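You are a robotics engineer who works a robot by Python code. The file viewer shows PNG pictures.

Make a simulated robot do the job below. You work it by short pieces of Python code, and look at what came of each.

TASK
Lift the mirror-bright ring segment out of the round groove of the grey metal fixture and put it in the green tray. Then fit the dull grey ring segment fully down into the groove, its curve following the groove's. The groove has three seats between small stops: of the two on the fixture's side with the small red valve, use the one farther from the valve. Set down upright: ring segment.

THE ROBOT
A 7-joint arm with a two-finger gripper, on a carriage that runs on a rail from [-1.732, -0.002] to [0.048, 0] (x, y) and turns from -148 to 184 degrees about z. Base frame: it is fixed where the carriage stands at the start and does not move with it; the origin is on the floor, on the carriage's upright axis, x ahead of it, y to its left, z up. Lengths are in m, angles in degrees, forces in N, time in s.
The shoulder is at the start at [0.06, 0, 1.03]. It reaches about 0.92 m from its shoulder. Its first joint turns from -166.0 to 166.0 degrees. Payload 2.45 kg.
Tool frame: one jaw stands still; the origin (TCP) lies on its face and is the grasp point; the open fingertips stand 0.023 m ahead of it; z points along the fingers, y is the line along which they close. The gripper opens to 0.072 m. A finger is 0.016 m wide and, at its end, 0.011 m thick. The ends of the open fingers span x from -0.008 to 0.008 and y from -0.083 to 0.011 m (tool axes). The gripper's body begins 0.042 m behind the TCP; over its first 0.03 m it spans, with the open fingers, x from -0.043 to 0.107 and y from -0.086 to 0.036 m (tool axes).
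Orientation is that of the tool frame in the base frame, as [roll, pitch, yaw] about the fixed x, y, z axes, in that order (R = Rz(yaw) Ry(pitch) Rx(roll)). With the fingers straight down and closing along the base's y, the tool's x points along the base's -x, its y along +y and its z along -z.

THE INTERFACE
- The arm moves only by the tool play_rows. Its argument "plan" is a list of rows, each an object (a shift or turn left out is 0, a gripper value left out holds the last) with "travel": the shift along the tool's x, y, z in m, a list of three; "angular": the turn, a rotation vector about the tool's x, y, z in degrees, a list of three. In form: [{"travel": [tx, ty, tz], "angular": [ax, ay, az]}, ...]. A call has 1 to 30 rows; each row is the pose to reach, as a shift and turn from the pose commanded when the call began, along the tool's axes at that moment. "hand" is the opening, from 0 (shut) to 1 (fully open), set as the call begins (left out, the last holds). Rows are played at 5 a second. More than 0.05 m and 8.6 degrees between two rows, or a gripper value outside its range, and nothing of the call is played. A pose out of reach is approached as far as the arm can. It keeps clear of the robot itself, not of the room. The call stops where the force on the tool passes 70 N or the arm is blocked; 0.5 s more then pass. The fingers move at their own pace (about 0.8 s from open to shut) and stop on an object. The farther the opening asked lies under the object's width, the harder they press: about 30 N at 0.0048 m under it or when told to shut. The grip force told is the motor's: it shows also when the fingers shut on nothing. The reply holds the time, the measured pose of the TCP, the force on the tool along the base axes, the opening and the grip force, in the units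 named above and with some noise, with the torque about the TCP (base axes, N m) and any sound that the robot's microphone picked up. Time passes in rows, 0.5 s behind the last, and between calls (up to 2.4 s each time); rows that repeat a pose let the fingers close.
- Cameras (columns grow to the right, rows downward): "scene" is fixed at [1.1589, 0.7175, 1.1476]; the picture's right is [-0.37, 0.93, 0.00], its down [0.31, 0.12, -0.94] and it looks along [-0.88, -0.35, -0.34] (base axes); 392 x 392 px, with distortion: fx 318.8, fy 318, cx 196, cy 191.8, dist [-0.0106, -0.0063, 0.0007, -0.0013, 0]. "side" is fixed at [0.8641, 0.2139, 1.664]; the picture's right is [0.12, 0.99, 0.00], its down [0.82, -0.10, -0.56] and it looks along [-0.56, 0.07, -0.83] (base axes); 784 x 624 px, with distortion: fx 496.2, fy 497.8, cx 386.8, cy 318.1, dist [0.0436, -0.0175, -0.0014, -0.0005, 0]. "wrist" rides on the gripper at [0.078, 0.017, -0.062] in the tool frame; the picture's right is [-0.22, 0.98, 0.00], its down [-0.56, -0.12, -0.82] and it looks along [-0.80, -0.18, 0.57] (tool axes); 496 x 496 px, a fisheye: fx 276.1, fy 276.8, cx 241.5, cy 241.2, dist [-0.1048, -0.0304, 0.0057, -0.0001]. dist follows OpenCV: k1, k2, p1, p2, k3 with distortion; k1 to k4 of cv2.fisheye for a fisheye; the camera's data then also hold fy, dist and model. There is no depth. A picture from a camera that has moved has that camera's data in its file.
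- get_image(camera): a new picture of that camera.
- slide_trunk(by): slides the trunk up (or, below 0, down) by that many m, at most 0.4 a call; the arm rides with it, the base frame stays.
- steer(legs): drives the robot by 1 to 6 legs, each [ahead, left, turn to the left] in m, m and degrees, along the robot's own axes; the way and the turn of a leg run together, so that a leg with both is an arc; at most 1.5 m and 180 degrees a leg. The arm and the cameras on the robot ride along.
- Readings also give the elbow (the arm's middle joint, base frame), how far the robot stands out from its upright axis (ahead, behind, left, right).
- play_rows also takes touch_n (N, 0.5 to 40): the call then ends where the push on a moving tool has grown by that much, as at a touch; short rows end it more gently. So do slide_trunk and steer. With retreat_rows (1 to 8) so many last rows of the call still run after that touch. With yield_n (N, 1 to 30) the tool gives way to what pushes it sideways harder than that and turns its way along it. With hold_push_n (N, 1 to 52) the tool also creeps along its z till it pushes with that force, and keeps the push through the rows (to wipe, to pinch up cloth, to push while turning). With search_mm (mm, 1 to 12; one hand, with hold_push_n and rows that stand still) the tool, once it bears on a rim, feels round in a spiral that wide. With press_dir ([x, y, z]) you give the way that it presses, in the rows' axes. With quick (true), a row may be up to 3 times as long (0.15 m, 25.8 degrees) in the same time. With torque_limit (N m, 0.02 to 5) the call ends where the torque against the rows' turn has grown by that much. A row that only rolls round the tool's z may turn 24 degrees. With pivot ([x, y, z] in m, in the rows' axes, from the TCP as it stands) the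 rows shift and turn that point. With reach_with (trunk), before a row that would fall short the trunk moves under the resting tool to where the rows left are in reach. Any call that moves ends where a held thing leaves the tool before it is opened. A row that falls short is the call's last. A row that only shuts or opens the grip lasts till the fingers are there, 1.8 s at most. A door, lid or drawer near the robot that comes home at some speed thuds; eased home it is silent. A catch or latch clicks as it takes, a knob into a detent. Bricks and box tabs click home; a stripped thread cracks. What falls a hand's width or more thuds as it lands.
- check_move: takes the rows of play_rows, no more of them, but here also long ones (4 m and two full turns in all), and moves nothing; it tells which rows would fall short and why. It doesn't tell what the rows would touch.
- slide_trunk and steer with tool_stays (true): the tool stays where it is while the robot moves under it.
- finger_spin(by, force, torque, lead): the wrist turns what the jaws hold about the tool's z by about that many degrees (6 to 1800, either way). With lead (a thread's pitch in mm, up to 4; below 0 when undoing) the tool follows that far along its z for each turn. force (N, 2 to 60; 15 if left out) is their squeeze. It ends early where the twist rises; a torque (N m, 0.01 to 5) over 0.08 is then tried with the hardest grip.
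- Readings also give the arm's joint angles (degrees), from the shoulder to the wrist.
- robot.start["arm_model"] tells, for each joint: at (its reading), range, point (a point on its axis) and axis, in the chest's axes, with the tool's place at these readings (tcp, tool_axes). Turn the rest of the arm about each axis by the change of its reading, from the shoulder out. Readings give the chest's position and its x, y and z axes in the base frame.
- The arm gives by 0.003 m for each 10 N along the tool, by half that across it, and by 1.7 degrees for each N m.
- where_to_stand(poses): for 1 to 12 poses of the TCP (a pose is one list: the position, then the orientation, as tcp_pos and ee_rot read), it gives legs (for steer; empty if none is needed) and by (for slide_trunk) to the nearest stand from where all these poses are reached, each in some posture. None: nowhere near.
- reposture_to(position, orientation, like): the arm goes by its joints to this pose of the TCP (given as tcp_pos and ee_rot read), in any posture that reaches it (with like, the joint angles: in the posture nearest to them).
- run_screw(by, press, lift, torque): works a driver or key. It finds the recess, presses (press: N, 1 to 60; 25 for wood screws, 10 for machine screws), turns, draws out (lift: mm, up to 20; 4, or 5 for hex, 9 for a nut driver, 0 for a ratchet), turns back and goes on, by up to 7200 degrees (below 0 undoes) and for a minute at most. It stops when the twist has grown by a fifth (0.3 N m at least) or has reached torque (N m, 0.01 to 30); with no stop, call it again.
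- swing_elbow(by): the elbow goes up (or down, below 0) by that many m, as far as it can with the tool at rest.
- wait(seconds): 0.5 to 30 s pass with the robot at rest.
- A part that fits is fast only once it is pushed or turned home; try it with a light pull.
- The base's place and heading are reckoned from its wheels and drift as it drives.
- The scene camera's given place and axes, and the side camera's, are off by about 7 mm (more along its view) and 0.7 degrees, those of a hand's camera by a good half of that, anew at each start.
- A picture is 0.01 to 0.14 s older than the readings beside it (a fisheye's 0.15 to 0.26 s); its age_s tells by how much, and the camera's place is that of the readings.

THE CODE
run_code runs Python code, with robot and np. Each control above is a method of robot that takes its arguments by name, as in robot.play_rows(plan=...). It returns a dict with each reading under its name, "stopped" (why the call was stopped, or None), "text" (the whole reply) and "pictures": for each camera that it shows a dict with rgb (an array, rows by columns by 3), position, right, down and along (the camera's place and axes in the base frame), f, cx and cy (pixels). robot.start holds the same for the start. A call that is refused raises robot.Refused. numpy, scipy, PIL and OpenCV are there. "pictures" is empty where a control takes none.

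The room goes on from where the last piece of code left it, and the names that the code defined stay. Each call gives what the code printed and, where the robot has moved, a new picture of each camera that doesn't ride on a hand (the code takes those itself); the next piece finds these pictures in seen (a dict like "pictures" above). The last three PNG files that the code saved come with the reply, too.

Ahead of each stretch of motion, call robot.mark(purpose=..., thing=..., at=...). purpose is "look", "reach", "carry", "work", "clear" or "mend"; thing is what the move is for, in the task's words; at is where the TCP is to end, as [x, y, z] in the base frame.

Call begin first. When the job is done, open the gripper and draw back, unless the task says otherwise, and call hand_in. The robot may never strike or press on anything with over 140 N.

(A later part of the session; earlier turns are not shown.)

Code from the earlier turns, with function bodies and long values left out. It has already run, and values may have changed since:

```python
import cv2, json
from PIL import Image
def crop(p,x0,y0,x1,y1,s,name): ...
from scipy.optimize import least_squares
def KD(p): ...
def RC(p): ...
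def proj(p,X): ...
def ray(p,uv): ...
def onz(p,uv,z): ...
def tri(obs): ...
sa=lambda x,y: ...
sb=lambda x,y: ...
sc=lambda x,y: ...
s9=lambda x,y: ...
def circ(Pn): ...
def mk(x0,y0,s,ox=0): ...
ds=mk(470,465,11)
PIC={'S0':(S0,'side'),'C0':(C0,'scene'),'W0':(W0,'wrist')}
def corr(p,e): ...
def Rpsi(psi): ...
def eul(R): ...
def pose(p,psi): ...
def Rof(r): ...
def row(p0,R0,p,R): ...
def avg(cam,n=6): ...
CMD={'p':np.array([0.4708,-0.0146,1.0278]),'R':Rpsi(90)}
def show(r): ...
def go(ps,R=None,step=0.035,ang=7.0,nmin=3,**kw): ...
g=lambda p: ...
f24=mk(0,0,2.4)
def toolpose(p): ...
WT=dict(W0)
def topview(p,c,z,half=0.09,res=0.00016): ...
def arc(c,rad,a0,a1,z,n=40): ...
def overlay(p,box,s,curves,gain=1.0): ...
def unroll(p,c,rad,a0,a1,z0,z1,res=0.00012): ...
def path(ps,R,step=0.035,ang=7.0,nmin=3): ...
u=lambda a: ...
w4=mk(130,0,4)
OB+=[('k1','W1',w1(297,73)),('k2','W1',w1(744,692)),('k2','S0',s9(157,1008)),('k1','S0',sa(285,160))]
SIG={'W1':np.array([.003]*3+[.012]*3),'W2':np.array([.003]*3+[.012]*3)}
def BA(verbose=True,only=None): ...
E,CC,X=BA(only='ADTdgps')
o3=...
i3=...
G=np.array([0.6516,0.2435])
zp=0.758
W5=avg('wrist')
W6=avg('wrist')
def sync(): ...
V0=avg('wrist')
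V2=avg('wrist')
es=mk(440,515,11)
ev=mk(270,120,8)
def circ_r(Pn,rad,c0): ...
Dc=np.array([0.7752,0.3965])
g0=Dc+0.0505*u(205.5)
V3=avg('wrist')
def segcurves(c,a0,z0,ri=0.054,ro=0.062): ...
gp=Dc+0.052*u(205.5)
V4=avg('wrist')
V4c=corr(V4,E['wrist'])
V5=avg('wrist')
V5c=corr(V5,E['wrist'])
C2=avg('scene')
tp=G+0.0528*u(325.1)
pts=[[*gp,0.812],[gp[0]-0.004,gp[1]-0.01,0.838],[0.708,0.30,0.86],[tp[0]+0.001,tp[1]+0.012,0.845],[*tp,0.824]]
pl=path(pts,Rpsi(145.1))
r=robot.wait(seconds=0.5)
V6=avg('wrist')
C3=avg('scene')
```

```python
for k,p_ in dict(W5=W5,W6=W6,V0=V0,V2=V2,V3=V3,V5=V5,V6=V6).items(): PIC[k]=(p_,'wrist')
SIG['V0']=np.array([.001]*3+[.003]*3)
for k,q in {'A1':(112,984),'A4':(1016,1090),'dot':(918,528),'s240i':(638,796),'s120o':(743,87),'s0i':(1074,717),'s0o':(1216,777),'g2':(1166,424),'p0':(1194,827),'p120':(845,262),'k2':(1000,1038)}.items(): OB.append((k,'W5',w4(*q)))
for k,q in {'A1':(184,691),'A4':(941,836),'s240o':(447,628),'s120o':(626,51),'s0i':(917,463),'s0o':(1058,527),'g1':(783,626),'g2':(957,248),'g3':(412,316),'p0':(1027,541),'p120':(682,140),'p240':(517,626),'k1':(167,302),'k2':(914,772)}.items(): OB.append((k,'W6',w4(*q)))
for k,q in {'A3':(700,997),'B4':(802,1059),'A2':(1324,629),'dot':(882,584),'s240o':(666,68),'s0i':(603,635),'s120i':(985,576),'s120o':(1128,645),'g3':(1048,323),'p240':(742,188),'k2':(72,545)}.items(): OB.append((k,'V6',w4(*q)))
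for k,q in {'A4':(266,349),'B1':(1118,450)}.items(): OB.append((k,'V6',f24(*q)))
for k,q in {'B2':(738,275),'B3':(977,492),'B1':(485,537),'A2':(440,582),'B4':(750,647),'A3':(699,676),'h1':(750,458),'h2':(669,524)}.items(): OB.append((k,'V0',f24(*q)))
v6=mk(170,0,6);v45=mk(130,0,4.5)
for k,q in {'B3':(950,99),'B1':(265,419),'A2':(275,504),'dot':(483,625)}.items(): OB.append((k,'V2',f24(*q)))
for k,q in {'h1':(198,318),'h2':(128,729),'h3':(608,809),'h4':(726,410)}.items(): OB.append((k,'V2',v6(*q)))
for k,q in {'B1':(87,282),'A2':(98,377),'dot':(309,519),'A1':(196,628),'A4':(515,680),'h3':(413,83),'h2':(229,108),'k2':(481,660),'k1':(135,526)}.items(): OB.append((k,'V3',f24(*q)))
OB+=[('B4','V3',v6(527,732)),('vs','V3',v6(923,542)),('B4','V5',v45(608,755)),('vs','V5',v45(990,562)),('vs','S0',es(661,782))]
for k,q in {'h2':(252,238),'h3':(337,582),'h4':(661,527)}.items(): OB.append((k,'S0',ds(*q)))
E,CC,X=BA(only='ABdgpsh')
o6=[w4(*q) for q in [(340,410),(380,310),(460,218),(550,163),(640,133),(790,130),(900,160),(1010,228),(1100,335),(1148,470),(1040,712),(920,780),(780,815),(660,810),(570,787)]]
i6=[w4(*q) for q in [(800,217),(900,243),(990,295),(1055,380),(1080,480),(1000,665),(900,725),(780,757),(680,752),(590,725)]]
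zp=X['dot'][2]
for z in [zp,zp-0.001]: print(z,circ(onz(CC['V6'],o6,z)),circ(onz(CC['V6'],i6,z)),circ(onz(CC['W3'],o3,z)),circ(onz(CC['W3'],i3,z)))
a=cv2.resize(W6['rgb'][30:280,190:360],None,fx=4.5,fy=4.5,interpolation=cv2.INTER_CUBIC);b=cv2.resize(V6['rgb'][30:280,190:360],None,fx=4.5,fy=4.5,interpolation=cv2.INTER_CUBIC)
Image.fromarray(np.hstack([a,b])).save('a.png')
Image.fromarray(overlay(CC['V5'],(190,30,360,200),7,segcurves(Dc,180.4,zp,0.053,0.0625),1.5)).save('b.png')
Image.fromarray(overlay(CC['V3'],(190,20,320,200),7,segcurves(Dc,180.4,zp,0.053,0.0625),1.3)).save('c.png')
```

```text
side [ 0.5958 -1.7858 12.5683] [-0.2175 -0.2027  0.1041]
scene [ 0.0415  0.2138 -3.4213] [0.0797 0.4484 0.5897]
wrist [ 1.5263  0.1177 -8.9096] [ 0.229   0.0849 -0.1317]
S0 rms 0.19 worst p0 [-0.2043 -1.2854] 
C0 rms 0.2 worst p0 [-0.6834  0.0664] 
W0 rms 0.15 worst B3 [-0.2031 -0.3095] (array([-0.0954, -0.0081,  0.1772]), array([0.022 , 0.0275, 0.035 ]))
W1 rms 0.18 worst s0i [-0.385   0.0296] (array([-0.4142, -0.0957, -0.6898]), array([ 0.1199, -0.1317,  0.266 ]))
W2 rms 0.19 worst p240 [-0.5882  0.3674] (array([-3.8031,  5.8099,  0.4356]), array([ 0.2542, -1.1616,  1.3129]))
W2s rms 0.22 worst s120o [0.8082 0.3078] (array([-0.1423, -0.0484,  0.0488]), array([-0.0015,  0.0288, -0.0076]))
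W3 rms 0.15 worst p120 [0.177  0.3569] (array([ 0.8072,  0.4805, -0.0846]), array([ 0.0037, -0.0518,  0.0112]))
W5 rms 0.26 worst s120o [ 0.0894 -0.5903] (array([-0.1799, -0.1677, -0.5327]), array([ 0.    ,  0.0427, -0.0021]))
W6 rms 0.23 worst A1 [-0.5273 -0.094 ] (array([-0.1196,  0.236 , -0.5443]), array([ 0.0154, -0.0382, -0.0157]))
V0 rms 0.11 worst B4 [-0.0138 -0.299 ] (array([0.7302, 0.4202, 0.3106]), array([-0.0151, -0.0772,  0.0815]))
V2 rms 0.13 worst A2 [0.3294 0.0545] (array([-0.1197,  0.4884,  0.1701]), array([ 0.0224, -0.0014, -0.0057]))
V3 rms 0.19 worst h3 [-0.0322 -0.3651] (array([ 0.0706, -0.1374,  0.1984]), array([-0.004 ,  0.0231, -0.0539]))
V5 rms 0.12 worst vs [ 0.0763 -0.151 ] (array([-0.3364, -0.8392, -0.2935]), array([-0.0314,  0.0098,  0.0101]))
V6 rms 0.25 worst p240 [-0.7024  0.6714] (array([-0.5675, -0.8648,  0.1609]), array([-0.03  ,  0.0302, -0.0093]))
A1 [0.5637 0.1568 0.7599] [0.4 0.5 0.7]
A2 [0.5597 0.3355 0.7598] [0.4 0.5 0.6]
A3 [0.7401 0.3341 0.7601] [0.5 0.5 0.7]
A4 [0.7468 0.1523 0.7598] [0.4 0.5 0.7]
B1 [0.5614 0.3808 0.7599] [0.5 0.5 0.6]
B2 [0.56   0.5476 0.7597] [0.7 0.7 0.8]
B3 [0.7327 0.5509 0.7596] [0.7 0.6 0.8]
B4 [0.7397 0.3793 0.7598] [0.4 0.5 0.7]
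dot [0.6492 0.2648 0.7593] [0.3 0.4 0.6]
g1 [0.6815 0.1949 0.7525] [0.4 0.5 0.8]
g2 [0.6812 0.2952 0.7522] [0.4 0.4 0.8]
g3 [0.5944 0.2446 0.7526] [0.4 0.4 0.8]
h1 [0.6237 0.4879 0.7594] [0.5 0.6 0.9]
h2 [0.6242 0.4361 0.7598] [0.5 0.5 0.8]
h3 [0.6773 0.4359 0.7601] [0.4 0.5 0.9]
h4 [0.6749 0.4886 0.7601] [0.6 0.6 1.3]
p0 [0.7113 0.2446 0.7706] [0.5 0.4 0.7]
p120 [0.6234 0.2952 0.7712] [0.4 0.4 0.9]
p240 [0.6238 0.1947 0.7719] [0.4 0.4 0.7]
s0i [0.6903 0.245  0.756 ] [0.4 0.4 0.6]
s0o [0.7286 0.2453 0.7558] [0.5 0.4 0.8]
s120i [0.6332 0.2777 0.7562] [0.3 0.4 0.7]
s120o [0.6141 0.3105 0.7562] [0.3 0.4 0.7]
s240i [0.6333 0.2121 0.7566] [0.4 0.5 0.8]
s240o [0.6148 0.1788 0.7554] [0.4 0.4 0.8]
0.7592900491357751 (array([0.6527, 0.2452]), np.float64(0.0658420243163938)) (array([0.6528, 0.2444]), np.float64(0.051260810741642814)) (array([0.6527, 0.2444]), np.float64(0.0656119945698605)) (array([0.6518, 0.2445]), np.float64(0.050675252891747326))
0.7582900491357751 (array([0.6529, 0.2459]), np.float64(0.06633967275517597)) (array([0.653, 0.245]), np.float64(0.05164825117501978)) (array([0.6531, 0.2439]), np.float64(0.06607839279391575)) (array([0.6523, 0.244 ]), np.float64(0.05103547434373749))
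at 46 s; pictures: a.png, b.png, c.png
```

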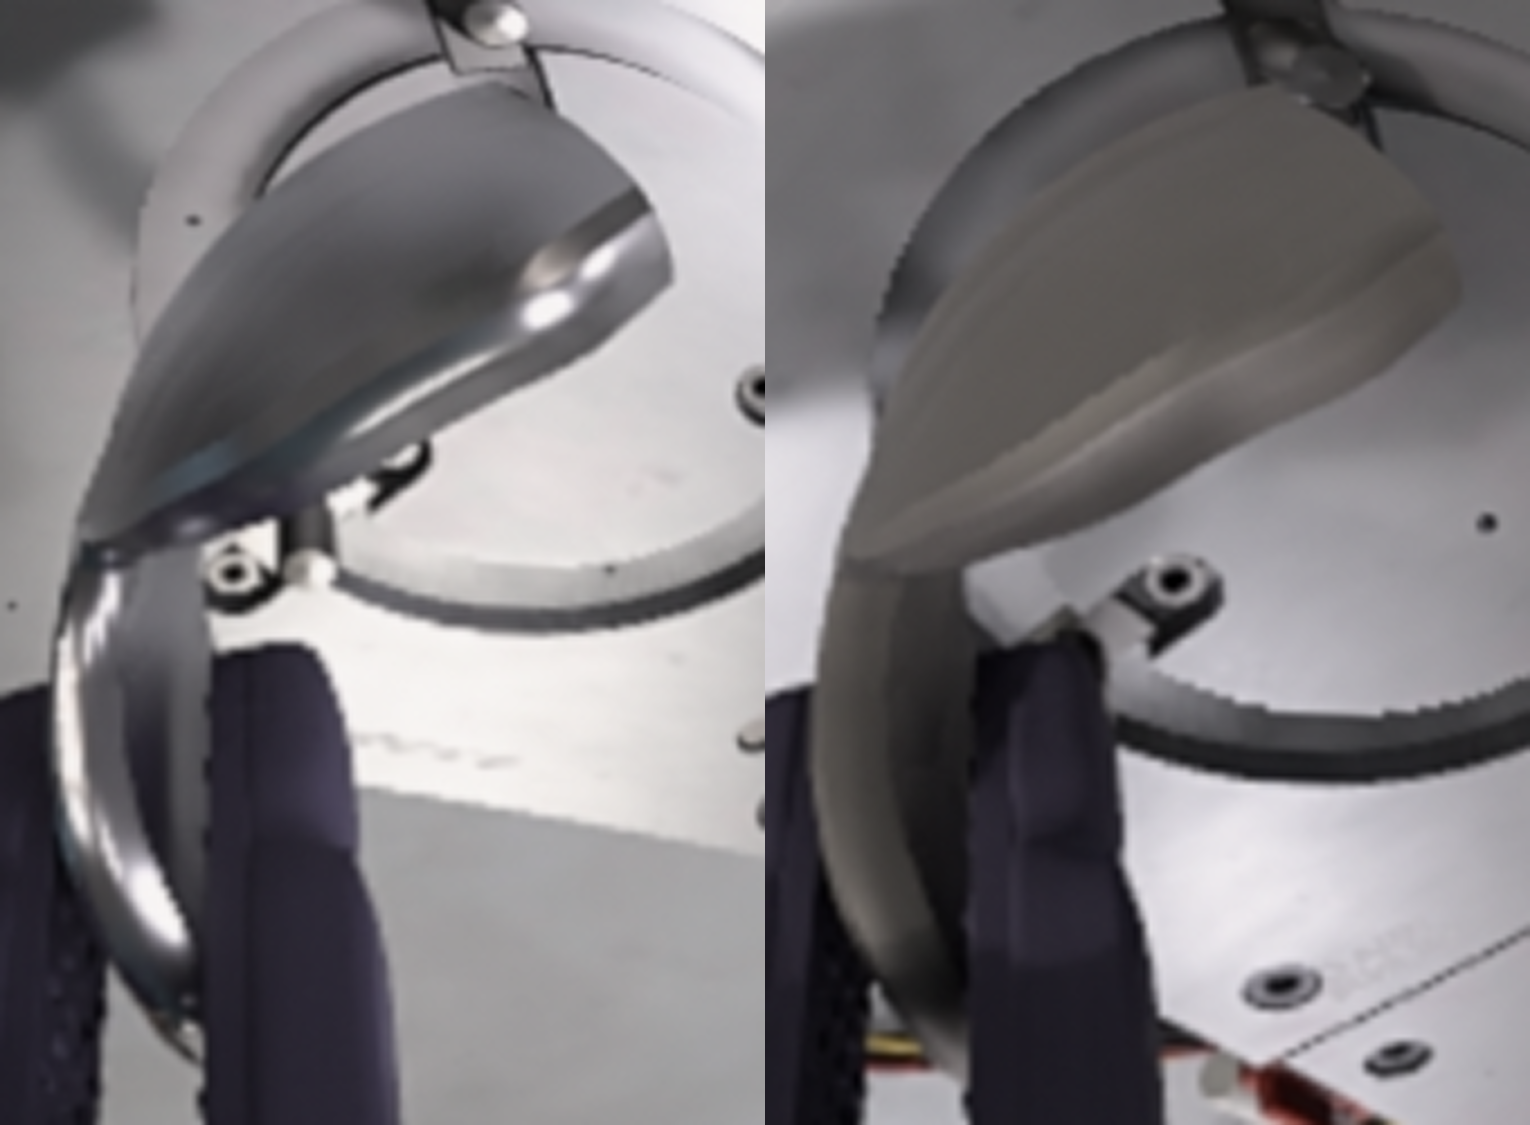

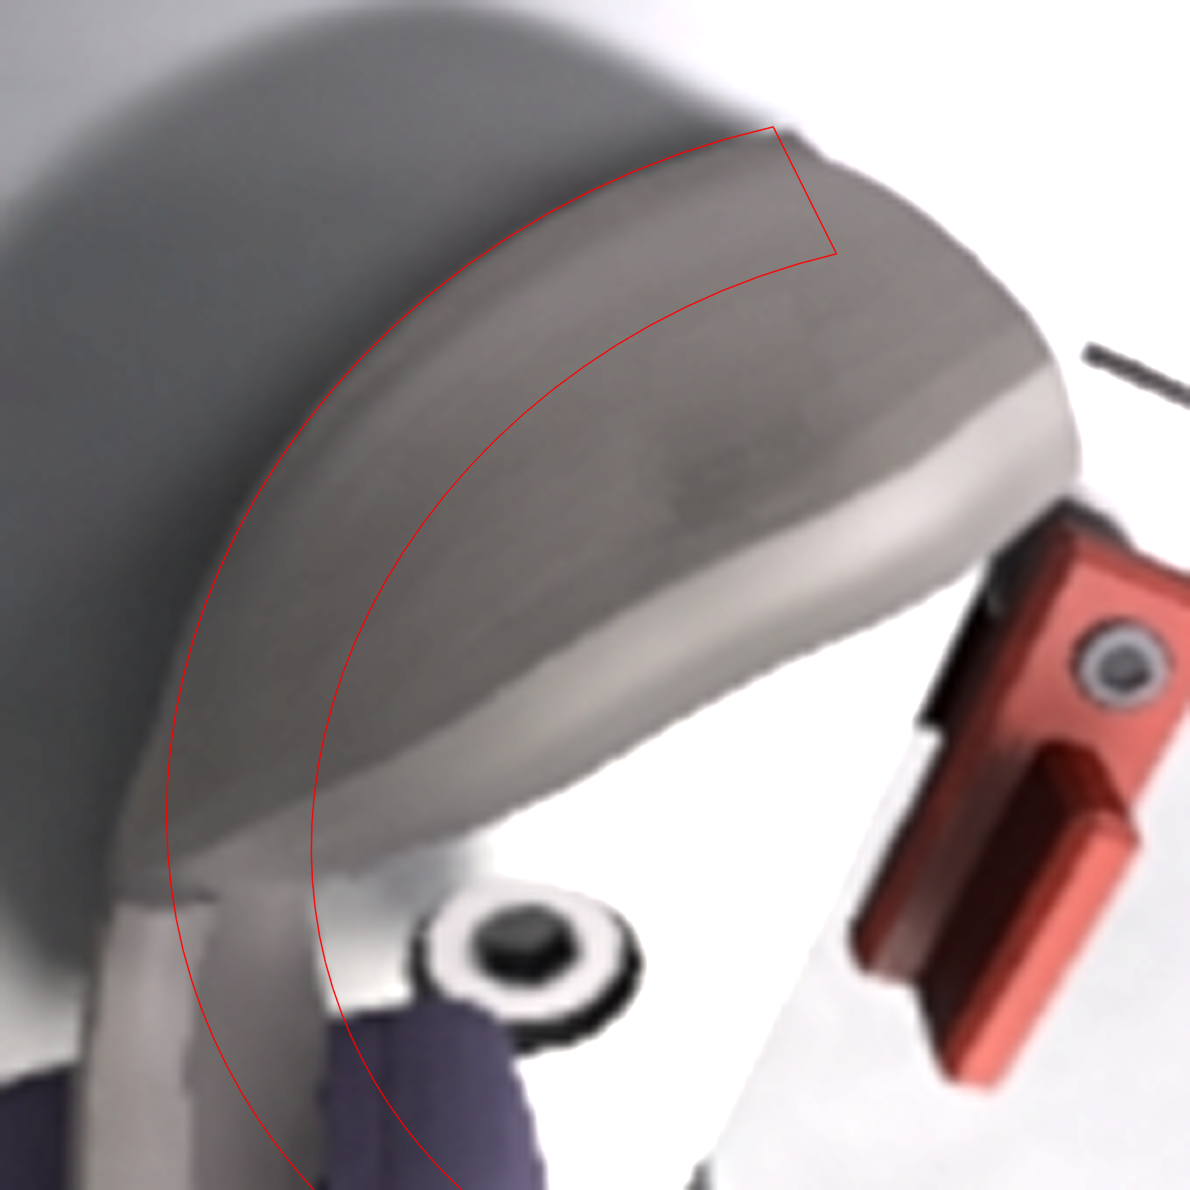

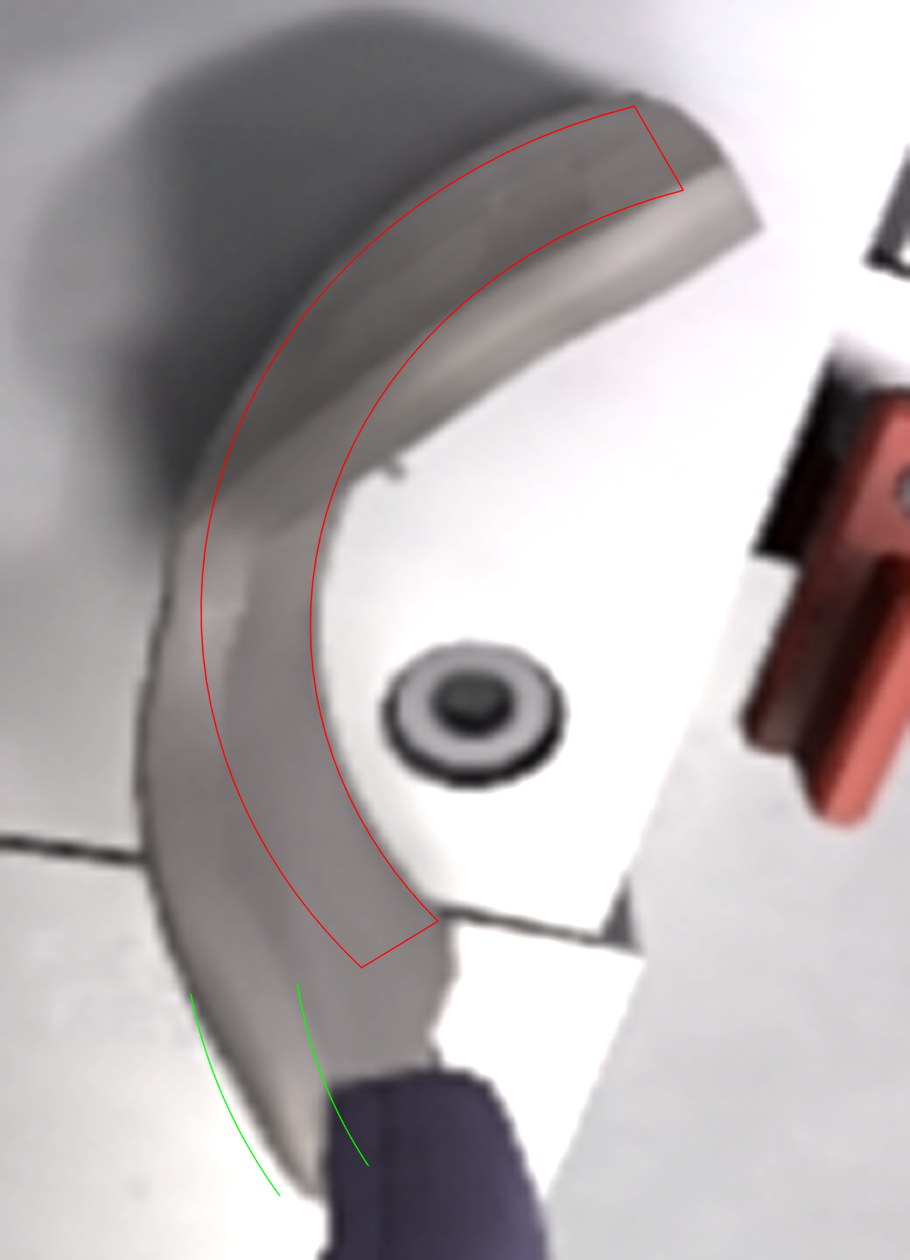

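```python
q5=mk(190,30,7);q3=mk(190,20,7)
bo5=onz(CC['V5'],[q5(*q) for q in [(792,131),(680,152),(560,202),(440,285),(330,390),(240,520)]],zp)
bi5=onz(CC['V5'],[q5(*q) for q in [(311,900),(316,950),(327,1010)]],zp)
bi3=onz(CC['V3'],[q3(*q) for q in [(321,640),(327,720),(355,800),(400,868),(440,908)]],zp)
bo3=onz(CC['V3'],[q3(*q) for q in [(625,93),(520,125),(420,187),(330,270),(250,380)]],zp)
bi=onz(CC['S0'],[es(*q) for q in [(245,572),(285,500),(350,432),(430,394),(520,382),(610,394),(710,430),(800,492)]],zp)
bo=onz(CC['V2'],[ev(*q) for q in [(667,205),(560,242),(440,308),(330,400),(255,510),(220,610),(213,700)]],zp)
def fit2(I,O):
    s=least_squares(lambda x:np.r_[np.linalg.norm(I[:,:2]-x[:2],axis=1)-(0.0583-x[2]/2),np.linalg.norm(O[:,:2]-x[:2],axis=1)-(0.0583+x[2]/2)],[*Dc,0.009]);return s.x,(s.fun*1000).round(1)
az=lambda P_,c:np.degrees(np.arctan2(P_[...,1]-c[1],P_[...,0]-c[0]))%360
f=fit2(np.r_[bi,bi3],bo);print(f,az(bi[[0,-1]],f[0]),az(bo[0],f[0]))
f5=fit2(bi5,bo5);print(f5,az(bo5[0],f5[0]))
def xfer(P_,a,b): return ((P_-a['position'])@RC(a).T)@RC(b)+b['position']
G=np.array([0.6526,0.2448])
print('stops',[az(X[k],G).round(1) for k in ['p0','s0o','p120','s120o','p240','s240o']])
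for c in (f[0],f5[0]):
    Pn=xfer(np.r_[arc(c,0.0583,129,231.5,zp,5),[[*c[:2],zp]]],CC['V5'],CC['V6']);print(np.linalg.norm(Pn[:,:2]-G,axis=1),az(Pn,G),Pn[:,2],Pn[-1,:2]-G)
Pn=xfer(np.r_[bo5,bi5],CC['V5'],CC['V6']);print(np.linalg.norm(Pn[:,:2]-G,axis=1),az(Pn,G))
# the same points had the hand been where it held the seated bright one
Pn=xfer(np.r_[bo5,bi5],CC['V5'],CC['W5']);print(np.linalg.norm(Pn[:,:2]-G,axis=1),az(Pn,G)+120,Pn[:,2])
WTc=corr(WT,E['wrist'])
for k in ['W5','V6']:
    T=xfer(np.array([[0,0,0.03],[0,0.05,0.03]]),WTc,CC[k]);print(k,np.linalg.norm(T[0,:2]-G),az(T[0],G),az(T[1],T[0]))
```

```text
(array([0.7762, 0.3975, 0.0087]), array([-0.3,  0.2,  0.8,  0.5, -0. , -0.4,  0. ,  0.5, -0.7, -0.1,  0.1, -0.2, -0.7, -0.5, -0.4, -0.1,  0.3,  0.1,  0. ,  0.4])) [231.0517 129.1416] 129.1772625352444
(array([0.7755, 0.3954, 0.0099]), array([-0.2, -0.1,  0.3, -0.4,  0.2,  0.3,  0. , -0.1, -0.2])) 127.62577986649232
stops [np.float64(359.8), np.float64(0.4), np.float64(120.1), np.float64(120.4), np.float64(240.1), np.float64(240.2)]
[0.0592 0.0585 0.0578 0.0571 0.0567 0.0017] [247.3136 272.69   298.3834 324.3912 350.6432 190.1818] [0.7888 0.7887 0.7886 0.7886 0.7887 0.789 ] [-0.0016 -0.0003]
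[0.058  0.0583 0.0585 0.0587 0.0588 0.0006] [249.1877 274.8697 300.4431 325.9189 351.3264   5.425 ] [0.7888 0.7886 0.7886 0.7886 0.7886 0.789 ] [0.0006 0.0001]
[0.0626 0.0633 0.0634 0.0632 0.0632 0.0632 0.0535 0.0537 0.0541] [247.7713 253.7881 260.7619 268.8236 277.5167 287.1341 315.7515 320.5583 326.5694]
[0.0624 0.0632 0.0635 0.0634 0.0636 0.0638 0.0545 0.0547 0.0552] [248.4518 254.4728 261.4465 269.4951 278.1451 287.6873 316.0447 320.7561 326.6416] [0.7537 0.7537 0.7536 0.7535 0.7534 0.7533 0.7532 0.7532 0.7532]
W5 0.05309644122232984 203.87001893172769 24.864444068689597
V6 0.051969099226340486 323.69112623150517 145.29234087433372
at 46 s; pictures: none, as the robot has not moved
```

```python
tp=tp+0.0007*u(325)+0.0004*u(55)
robot.mark(purpose='carry',thing='dull grey ring segment',at=[float(tp[0]),float(tp[1]),0.7875])
R1=Rpsi(145.1)
pl=[row(CMD['p'],CMD['R'],[*tp,z],R1) for z in [0.822,0.818,0.814,0.810,0.806,0.803,0.800,0.798,0.796,0.794,0.792,0.790,0.7885,0.787,0.7855,0.784]]
r=robot.play_rows(plan=pl,touch_n=5);print(r['text']);sync()
V7=avg('wrist');C4=avg('scene')
crop(V7,130,0,470,300,4,'a.png');crop(C4,35,205,135,285,11,'b.png')
```

```text
t: 50.2
tcp_pos: [0.6953, 0.2131, 0.7876]
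ee_rot: [180.0, -0.1, -124.8]
wrist_force: [-1.4, -0.2, -1.9]
ft_torque: [0.05, -0.04, 0.0]
finger_gap: 0.0123
gripper_force: 29.8
joint angles: [14.5, 62.8, 2.2, 74.6, -15.7, 49.6, -49.6]
elbow: [0.4621, 0.1341, 1.1816]
joints allow a turn about the tool's z of: [280.0, -150.0]
trunk travel left (down, up): [-0.513, 0.077]
robot x, y, heading: [0.0466, 0.0023, 29.9]
stands out: [0.728, 1.78, 1.102, 0.224]
chest position: [0.0452, 0.0014, 1.0306]
chest axes: [[0.8644, 0.5028, -0.0001], [-0.5028, 0.8644, 0.0], [0.0001, 0.0, 1.0]]
stopped in row 16: the force on the tool changed by as much as was asked; the commanded pose now lies on the row's line, as far along as the tool got
sync [0.6946 0.2154 0.7876] [ 179.9129    0.0725 -124.6971]
at 50 s; pictures: scene, side, a.png, b.png
```

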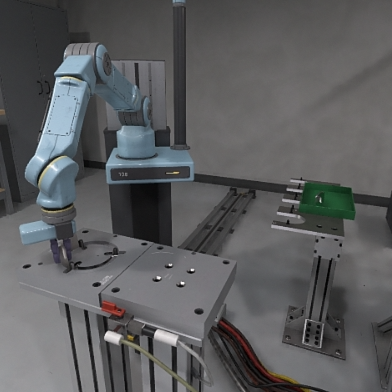

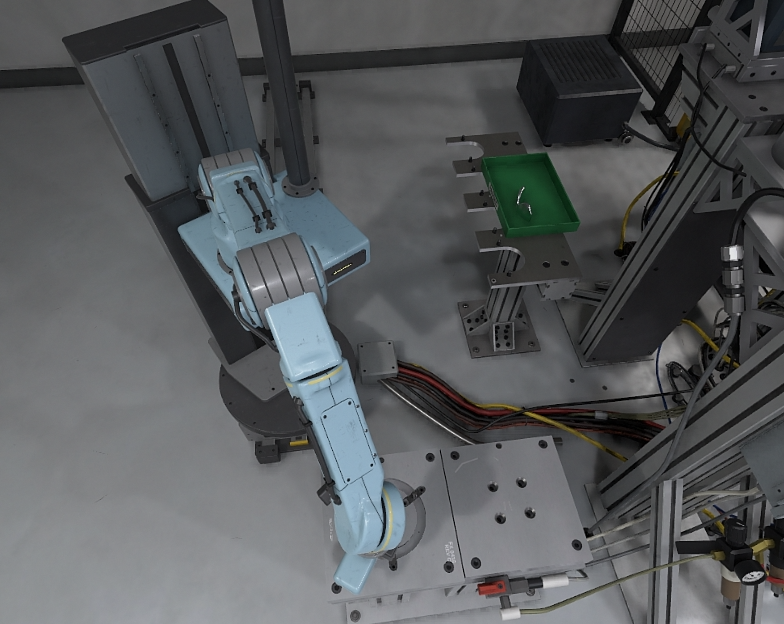

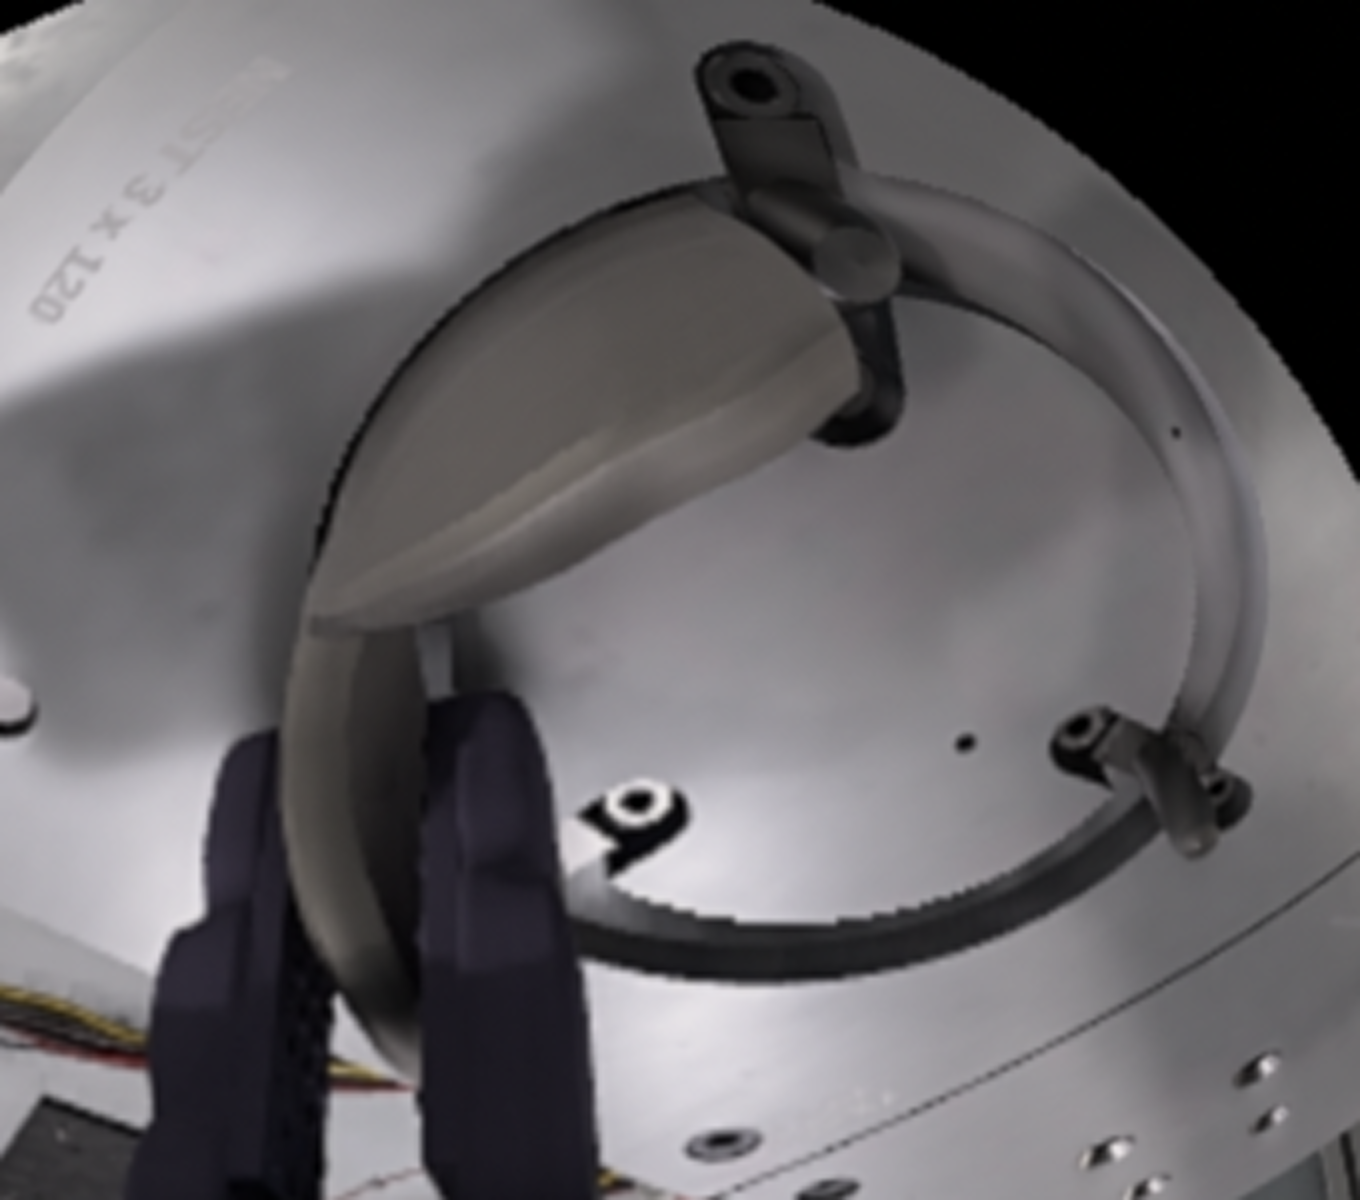

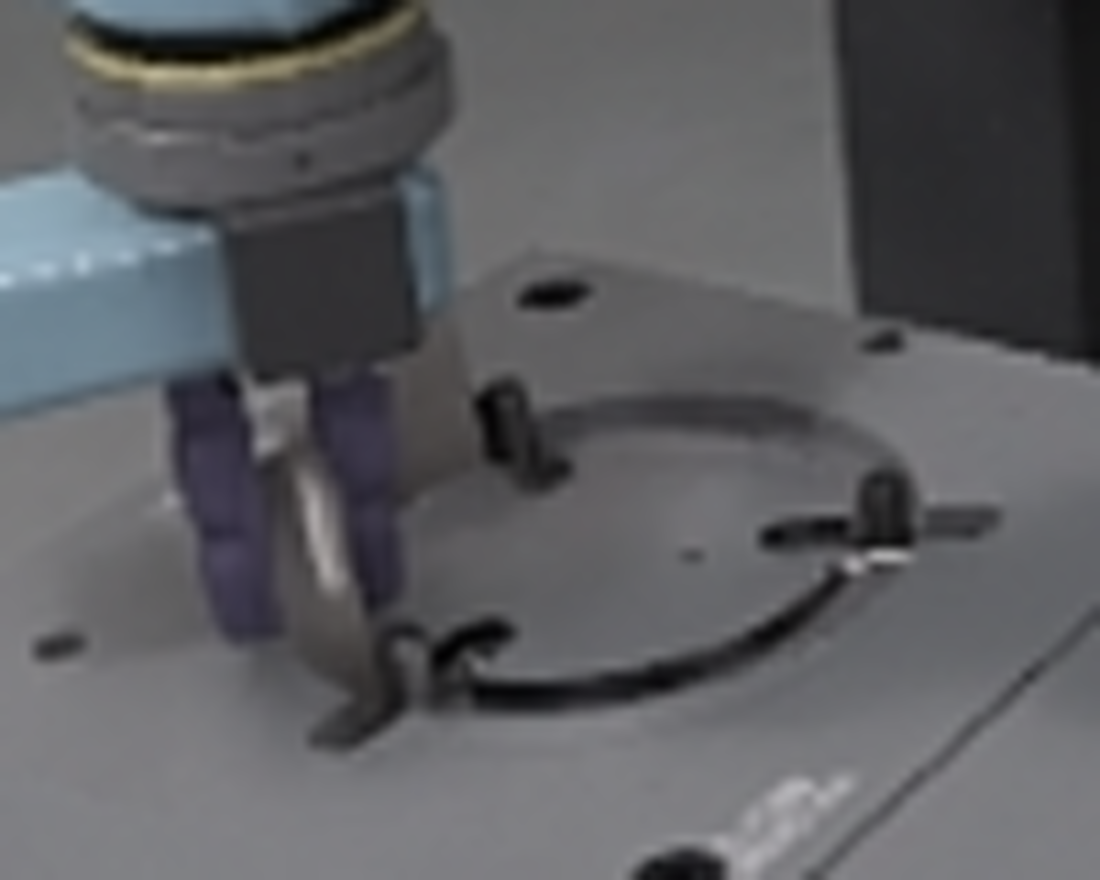

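```python
robot.mark(purpose='work',thing='dull grey ring segment',at=[float(tp[0]),float(tp[1]),0.7875])
r=robot.play_rows(plan=[{'travel':[0,0,z]} for z in (0.0015,0.003,0.004,0.004,0.004,0.004)]);print(r['text']);sync()
V8=avg('wrist');crop(V8,130,0,470,300,4,'a.png')
```

```text
t: 51.5
tcp_pos: [0.6953, 0.213, 0.7875]
ee_rot: [179.7, 0.1, -124.8]
wrist_force: [-1.7, -1.9, 5.9]
mean force: [-2.15, -0.64, 6.22]
ft_torque: [0.19, -0.02, 0.04]
finger_gap: 0.0123
gripper_force: 29.7
joint angles: [14.7, 62.9, 2.4, 74.5, -15.6, 49.6, -49.7]
elbow: [0.4605, 0.1359, 1.1805]
joints allow a turn about the tool's z of: [280.0, -150.0]
trunk travel left (down, up): [-0.513, 0.077]
robot x, y, heading: [0.0466, 0.0023, 29.9]
stands out: [0.728, 1.78, 1.102, 0.224]
chest position: [0.0447, 0.0012, 1.0307]
chest axes: [[0.8644, 0.5028, 0.0005], [-0.5028, 0.8644, -0.0001], [-0.0004, -0.0002, 1.0]]
sync [0.6964 0.2149 0.7879] [ 179.852     0.3679 -124.7305]
at 52 s; pictures: scene, side, a.png
```

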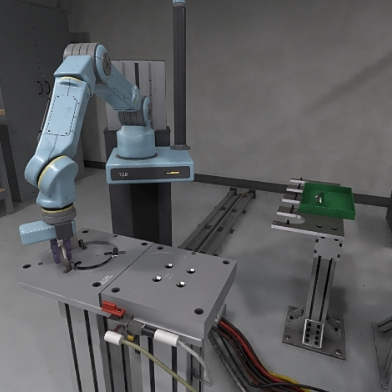

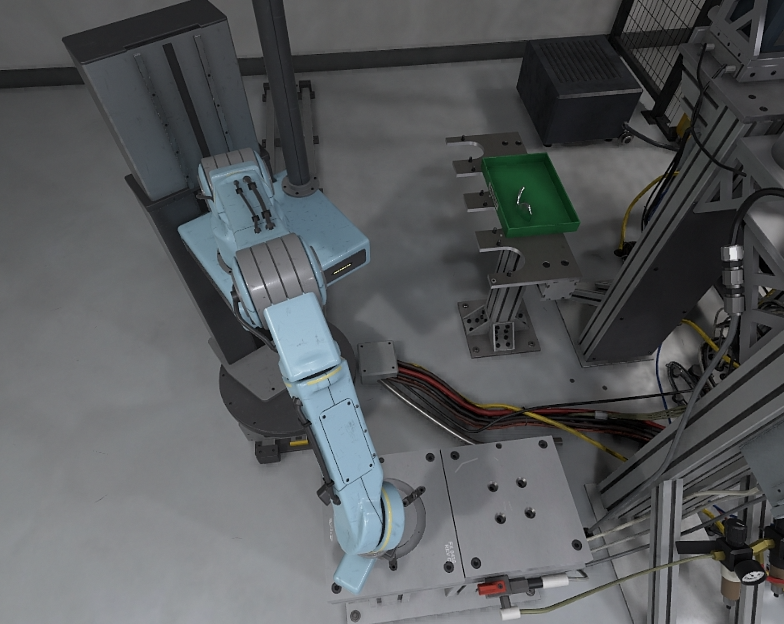

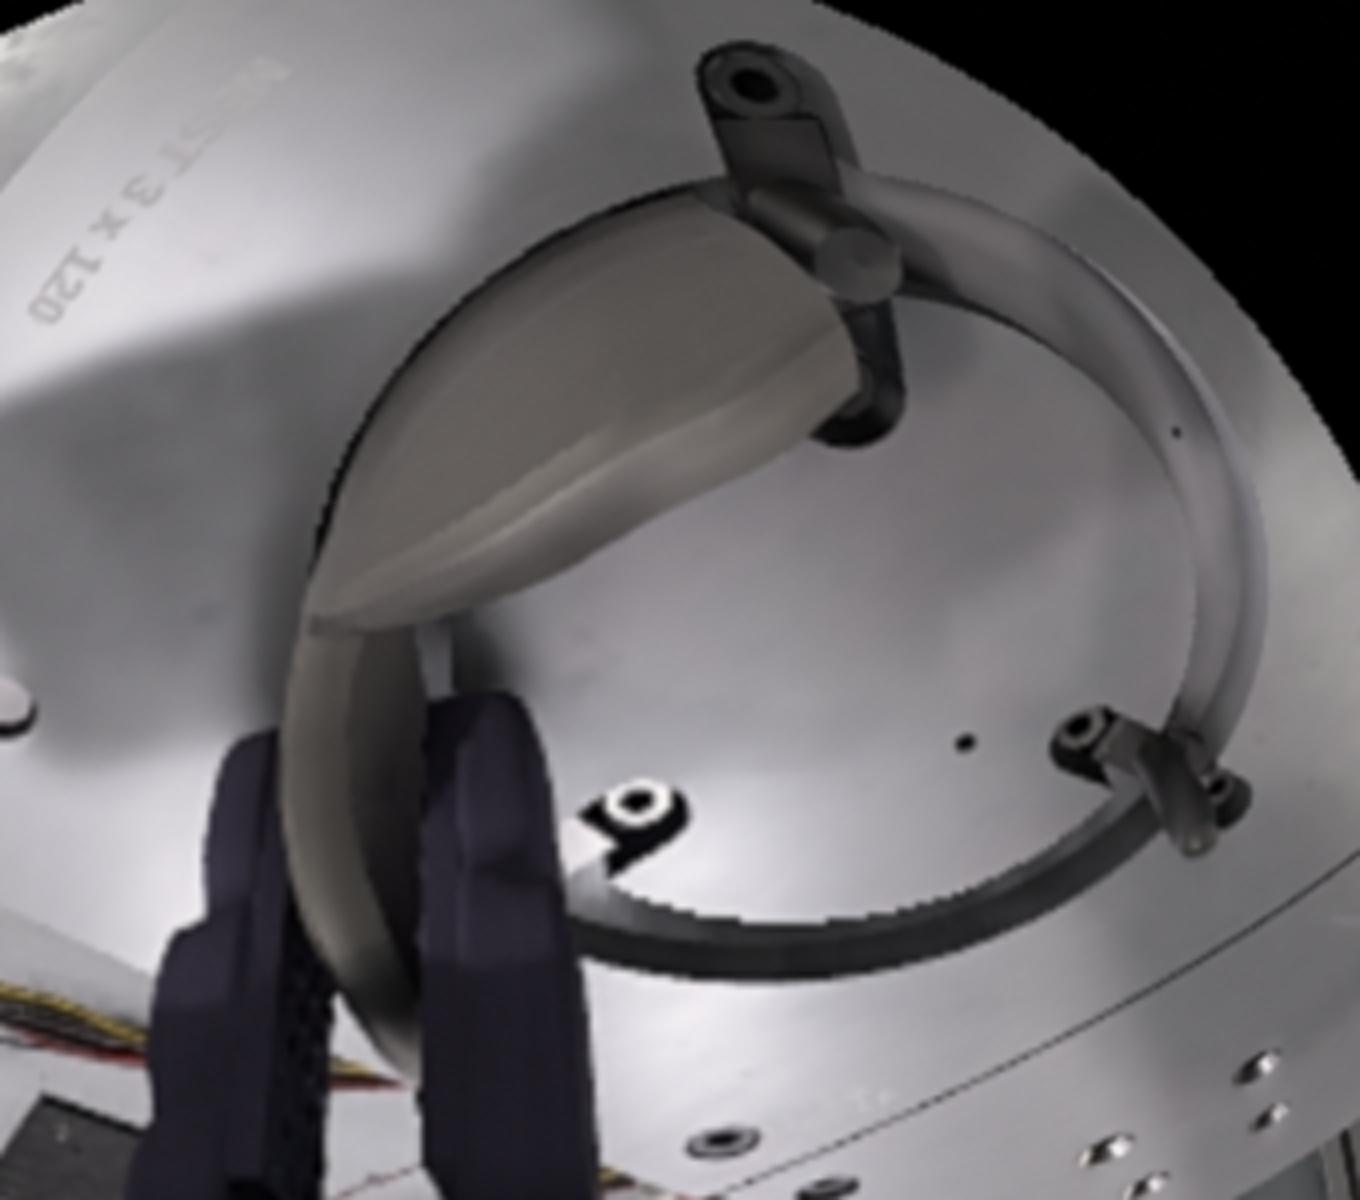

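```python
robot.mark(purpose='clear',thing='dull grey ring segment',at=[0.58,0.16,0.94])
r=robot.play_rows(plan=[{'travel':[0,0,-0.003]}]);show(r)
r=robot.play_rows(plan=[{'travel':[0,0,0]}]*2,hand=0.6);show(r);sync()
p=CMD['p'].copy();off=np.r_[0.003*u(145),0]
pts=[p+off+[0,0,0.005],p+off+[0,0,0.02],p+off+[0,0,0.045],p+off+[0,0,0.07],[0.58,0.16,0.94]]
pl=path(pts,CMD['R'],nmin=14);print(np.array([q['travel'] for q in pl])*1000)
r=go(pts,nmin=14)
V9=avg('wrist');C5=avg('scene');S5=avg('side')
cv=segcurves(G,300,0.7524,0.0538,0.0628)
Image.fromarray(np.hstack([overlay(corr(S5,E['side']),(335,465,435,585),8,[]),overlay(corr(S5,E['side']),(335,465,435,585),8,cv)])).save('a.png')
Image.fromarray(overlay(corr(C5,E['scene']),(35,205,135,285),11,cv)).save('b.png');crop(S5,450,130,600,260,6,'c.png')
```

```text
{'stopped': None, 't': 52.1, 'tcp_pos': [0.6953, 0.2131, 0.7875], 'ee_rot': [179.8, 0.1, -124.8], 'wrist_force': [-0.6, -0.9, 0.4], 'ft_torque': [0.09, -0.04, 0.01], 'finger_gap': 0.0123, 'gripper_force': 29.7, 'joint angles': [14.6, 62.8, 2.3, 74.7, -15.6, 49.5, -49.6], 'chest position': [0.045, 0.0013, 1.0306]}
{'stopped': None, 't': 53.1, 'tcp_pos': [0.6958, 0.2128, 0.7864], 'ee_rot': [-179.7, -0.1, -124.8], 'wrist_force': [0.5, 0.9, 0.3], 'ft_torque': [0.02, -0.01, -0.02], 'finger_gap': 0.0427, 'gripper_force': 0.1, 'joint angles': [14.2, 62.9, 1.9, 74.7, -15.8, 49.4, -49.2], 'chest position': [0.0451, 0.0014, 1.0307]}
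sync [0.695  0.2155 0.7864] [-179.6901   -0.076  -124.8145]
[[  -0.0043    1.6011   -2.3424]
 [  -0.0202    3.9318   -9.9198]
 [   0.0131    2.6968  -23.4883]
 [   0.0612    2.8806  -41.0118]
 [  -0.3902    2.9077  -62.2831]
 [   2.9089    4.3714  -83.8465]
 [  13.1087    9.6679 -102.4069]
 [  29.0232   18.1669 -117.4459]
 [  48.2737   28.5566 -129.1831]
 [  68.0581   39.2864 -138.1621]
 [  85.8103   48.9365 -144.9025]
 [  99.6084   56.4444 -149.7021]
 [ 108.2681   61.1579 -152.6238]
 [ 111.2096   62.7591 -153.6106]]
{'stopped': None, 't': 56.4, 'tcp_pos': [0.5812, 0.1571, 0.94], 'ee_rot': [-179.7, -0.1, -124.8], 'wrist_force': [0.7, 0.5, 1.0], 'ft_torque': [0.0, 0.01, 0.0], 'finger_gap': 0.0427, 'gripper_force': 0.0, 'joint angles': [17.3, 34.5, 2.6, 105.2, -14.9, 46.9, -50.4], 'chest position': [0.0451, 0.0014, 1.0307]}
at 56 s; pictures: scene, side, a.png, b.png, c.png
```

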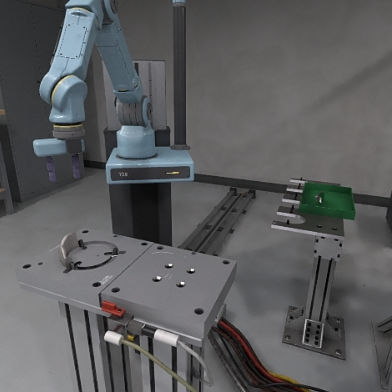

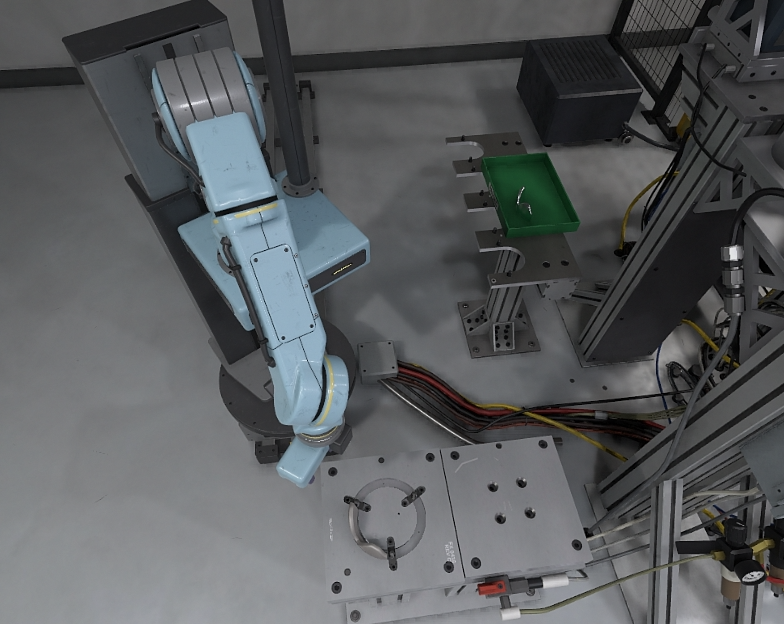

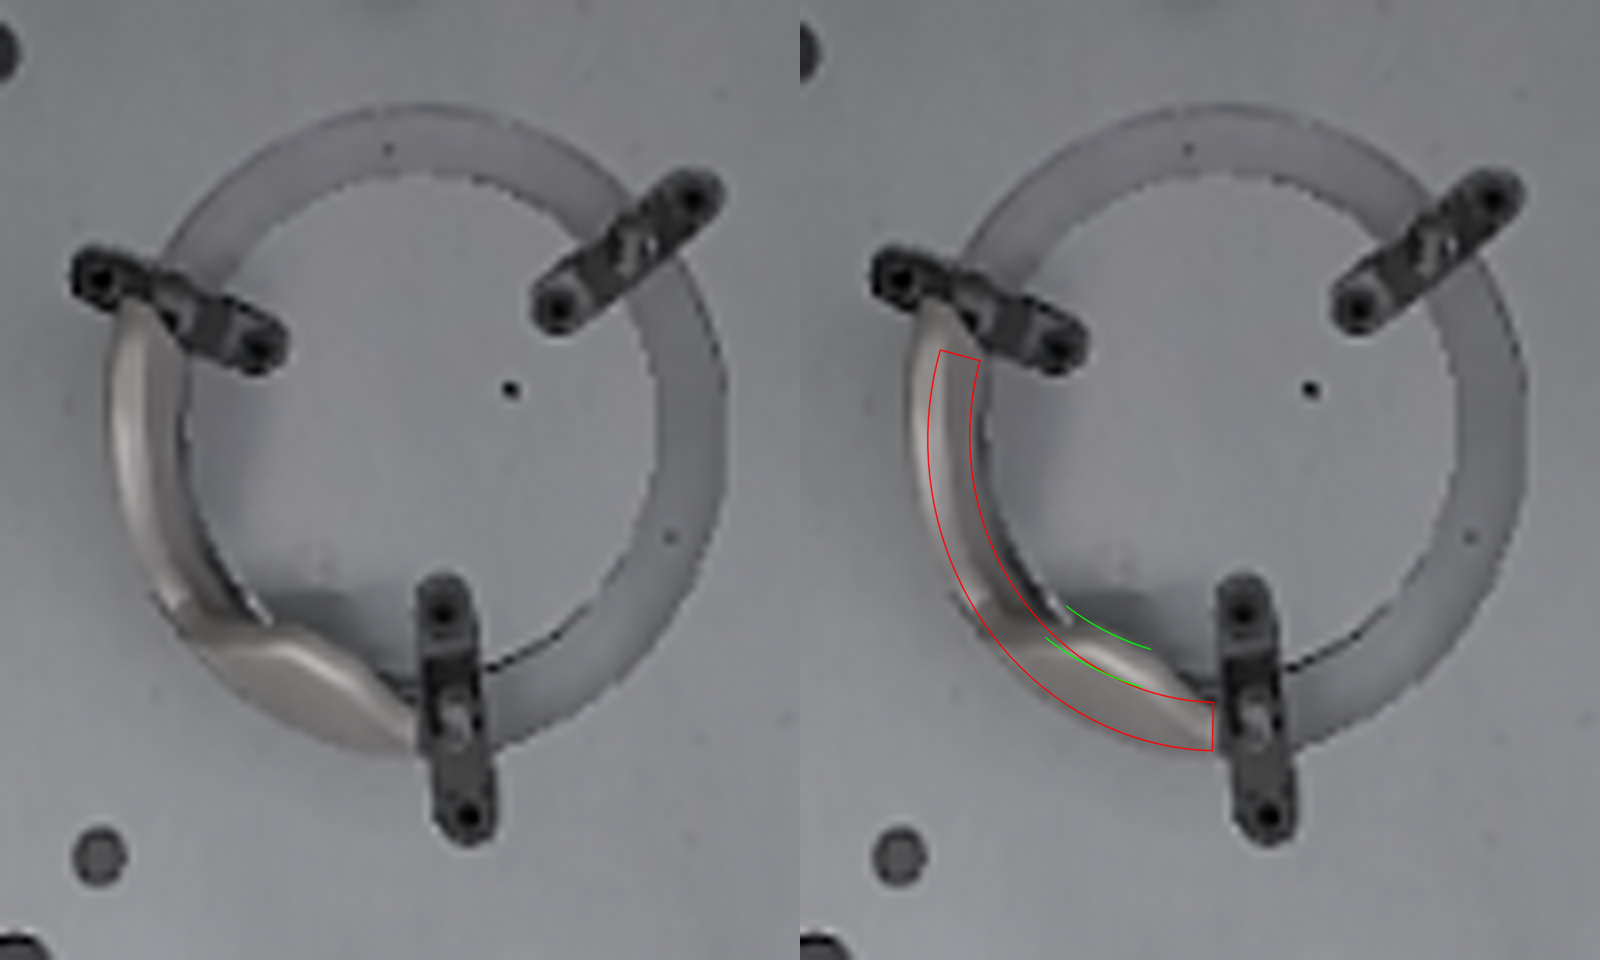

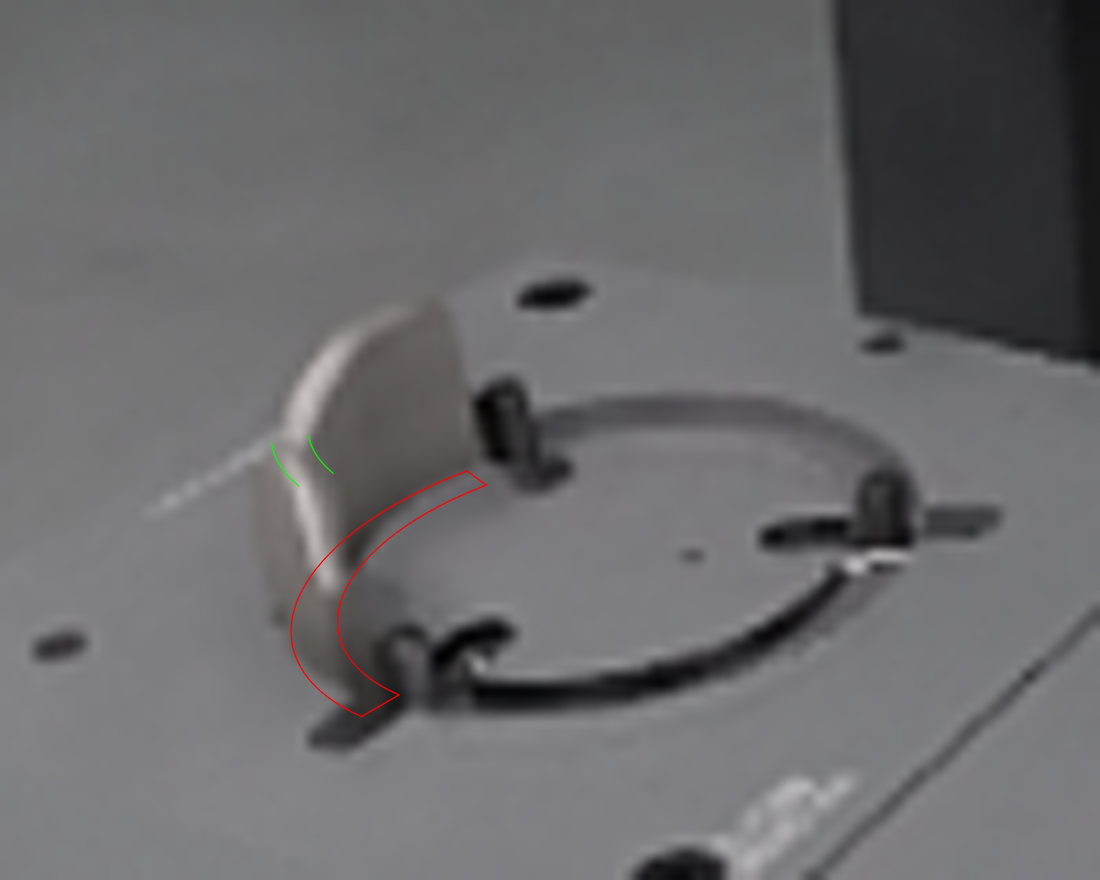

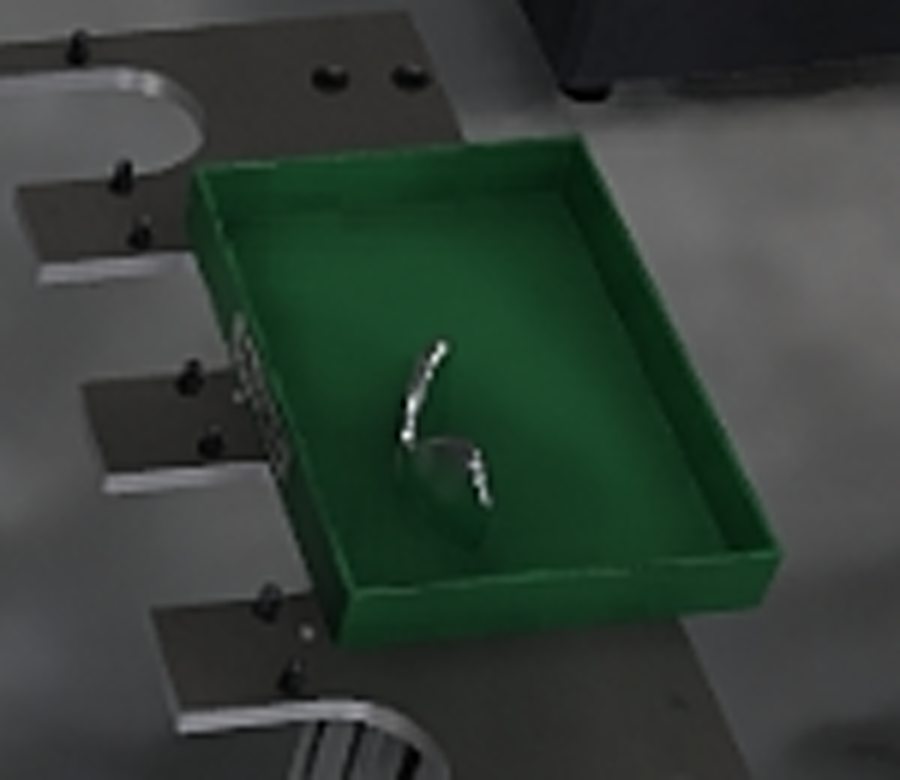

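Request:
hand_in()

```text
Handed in.
```

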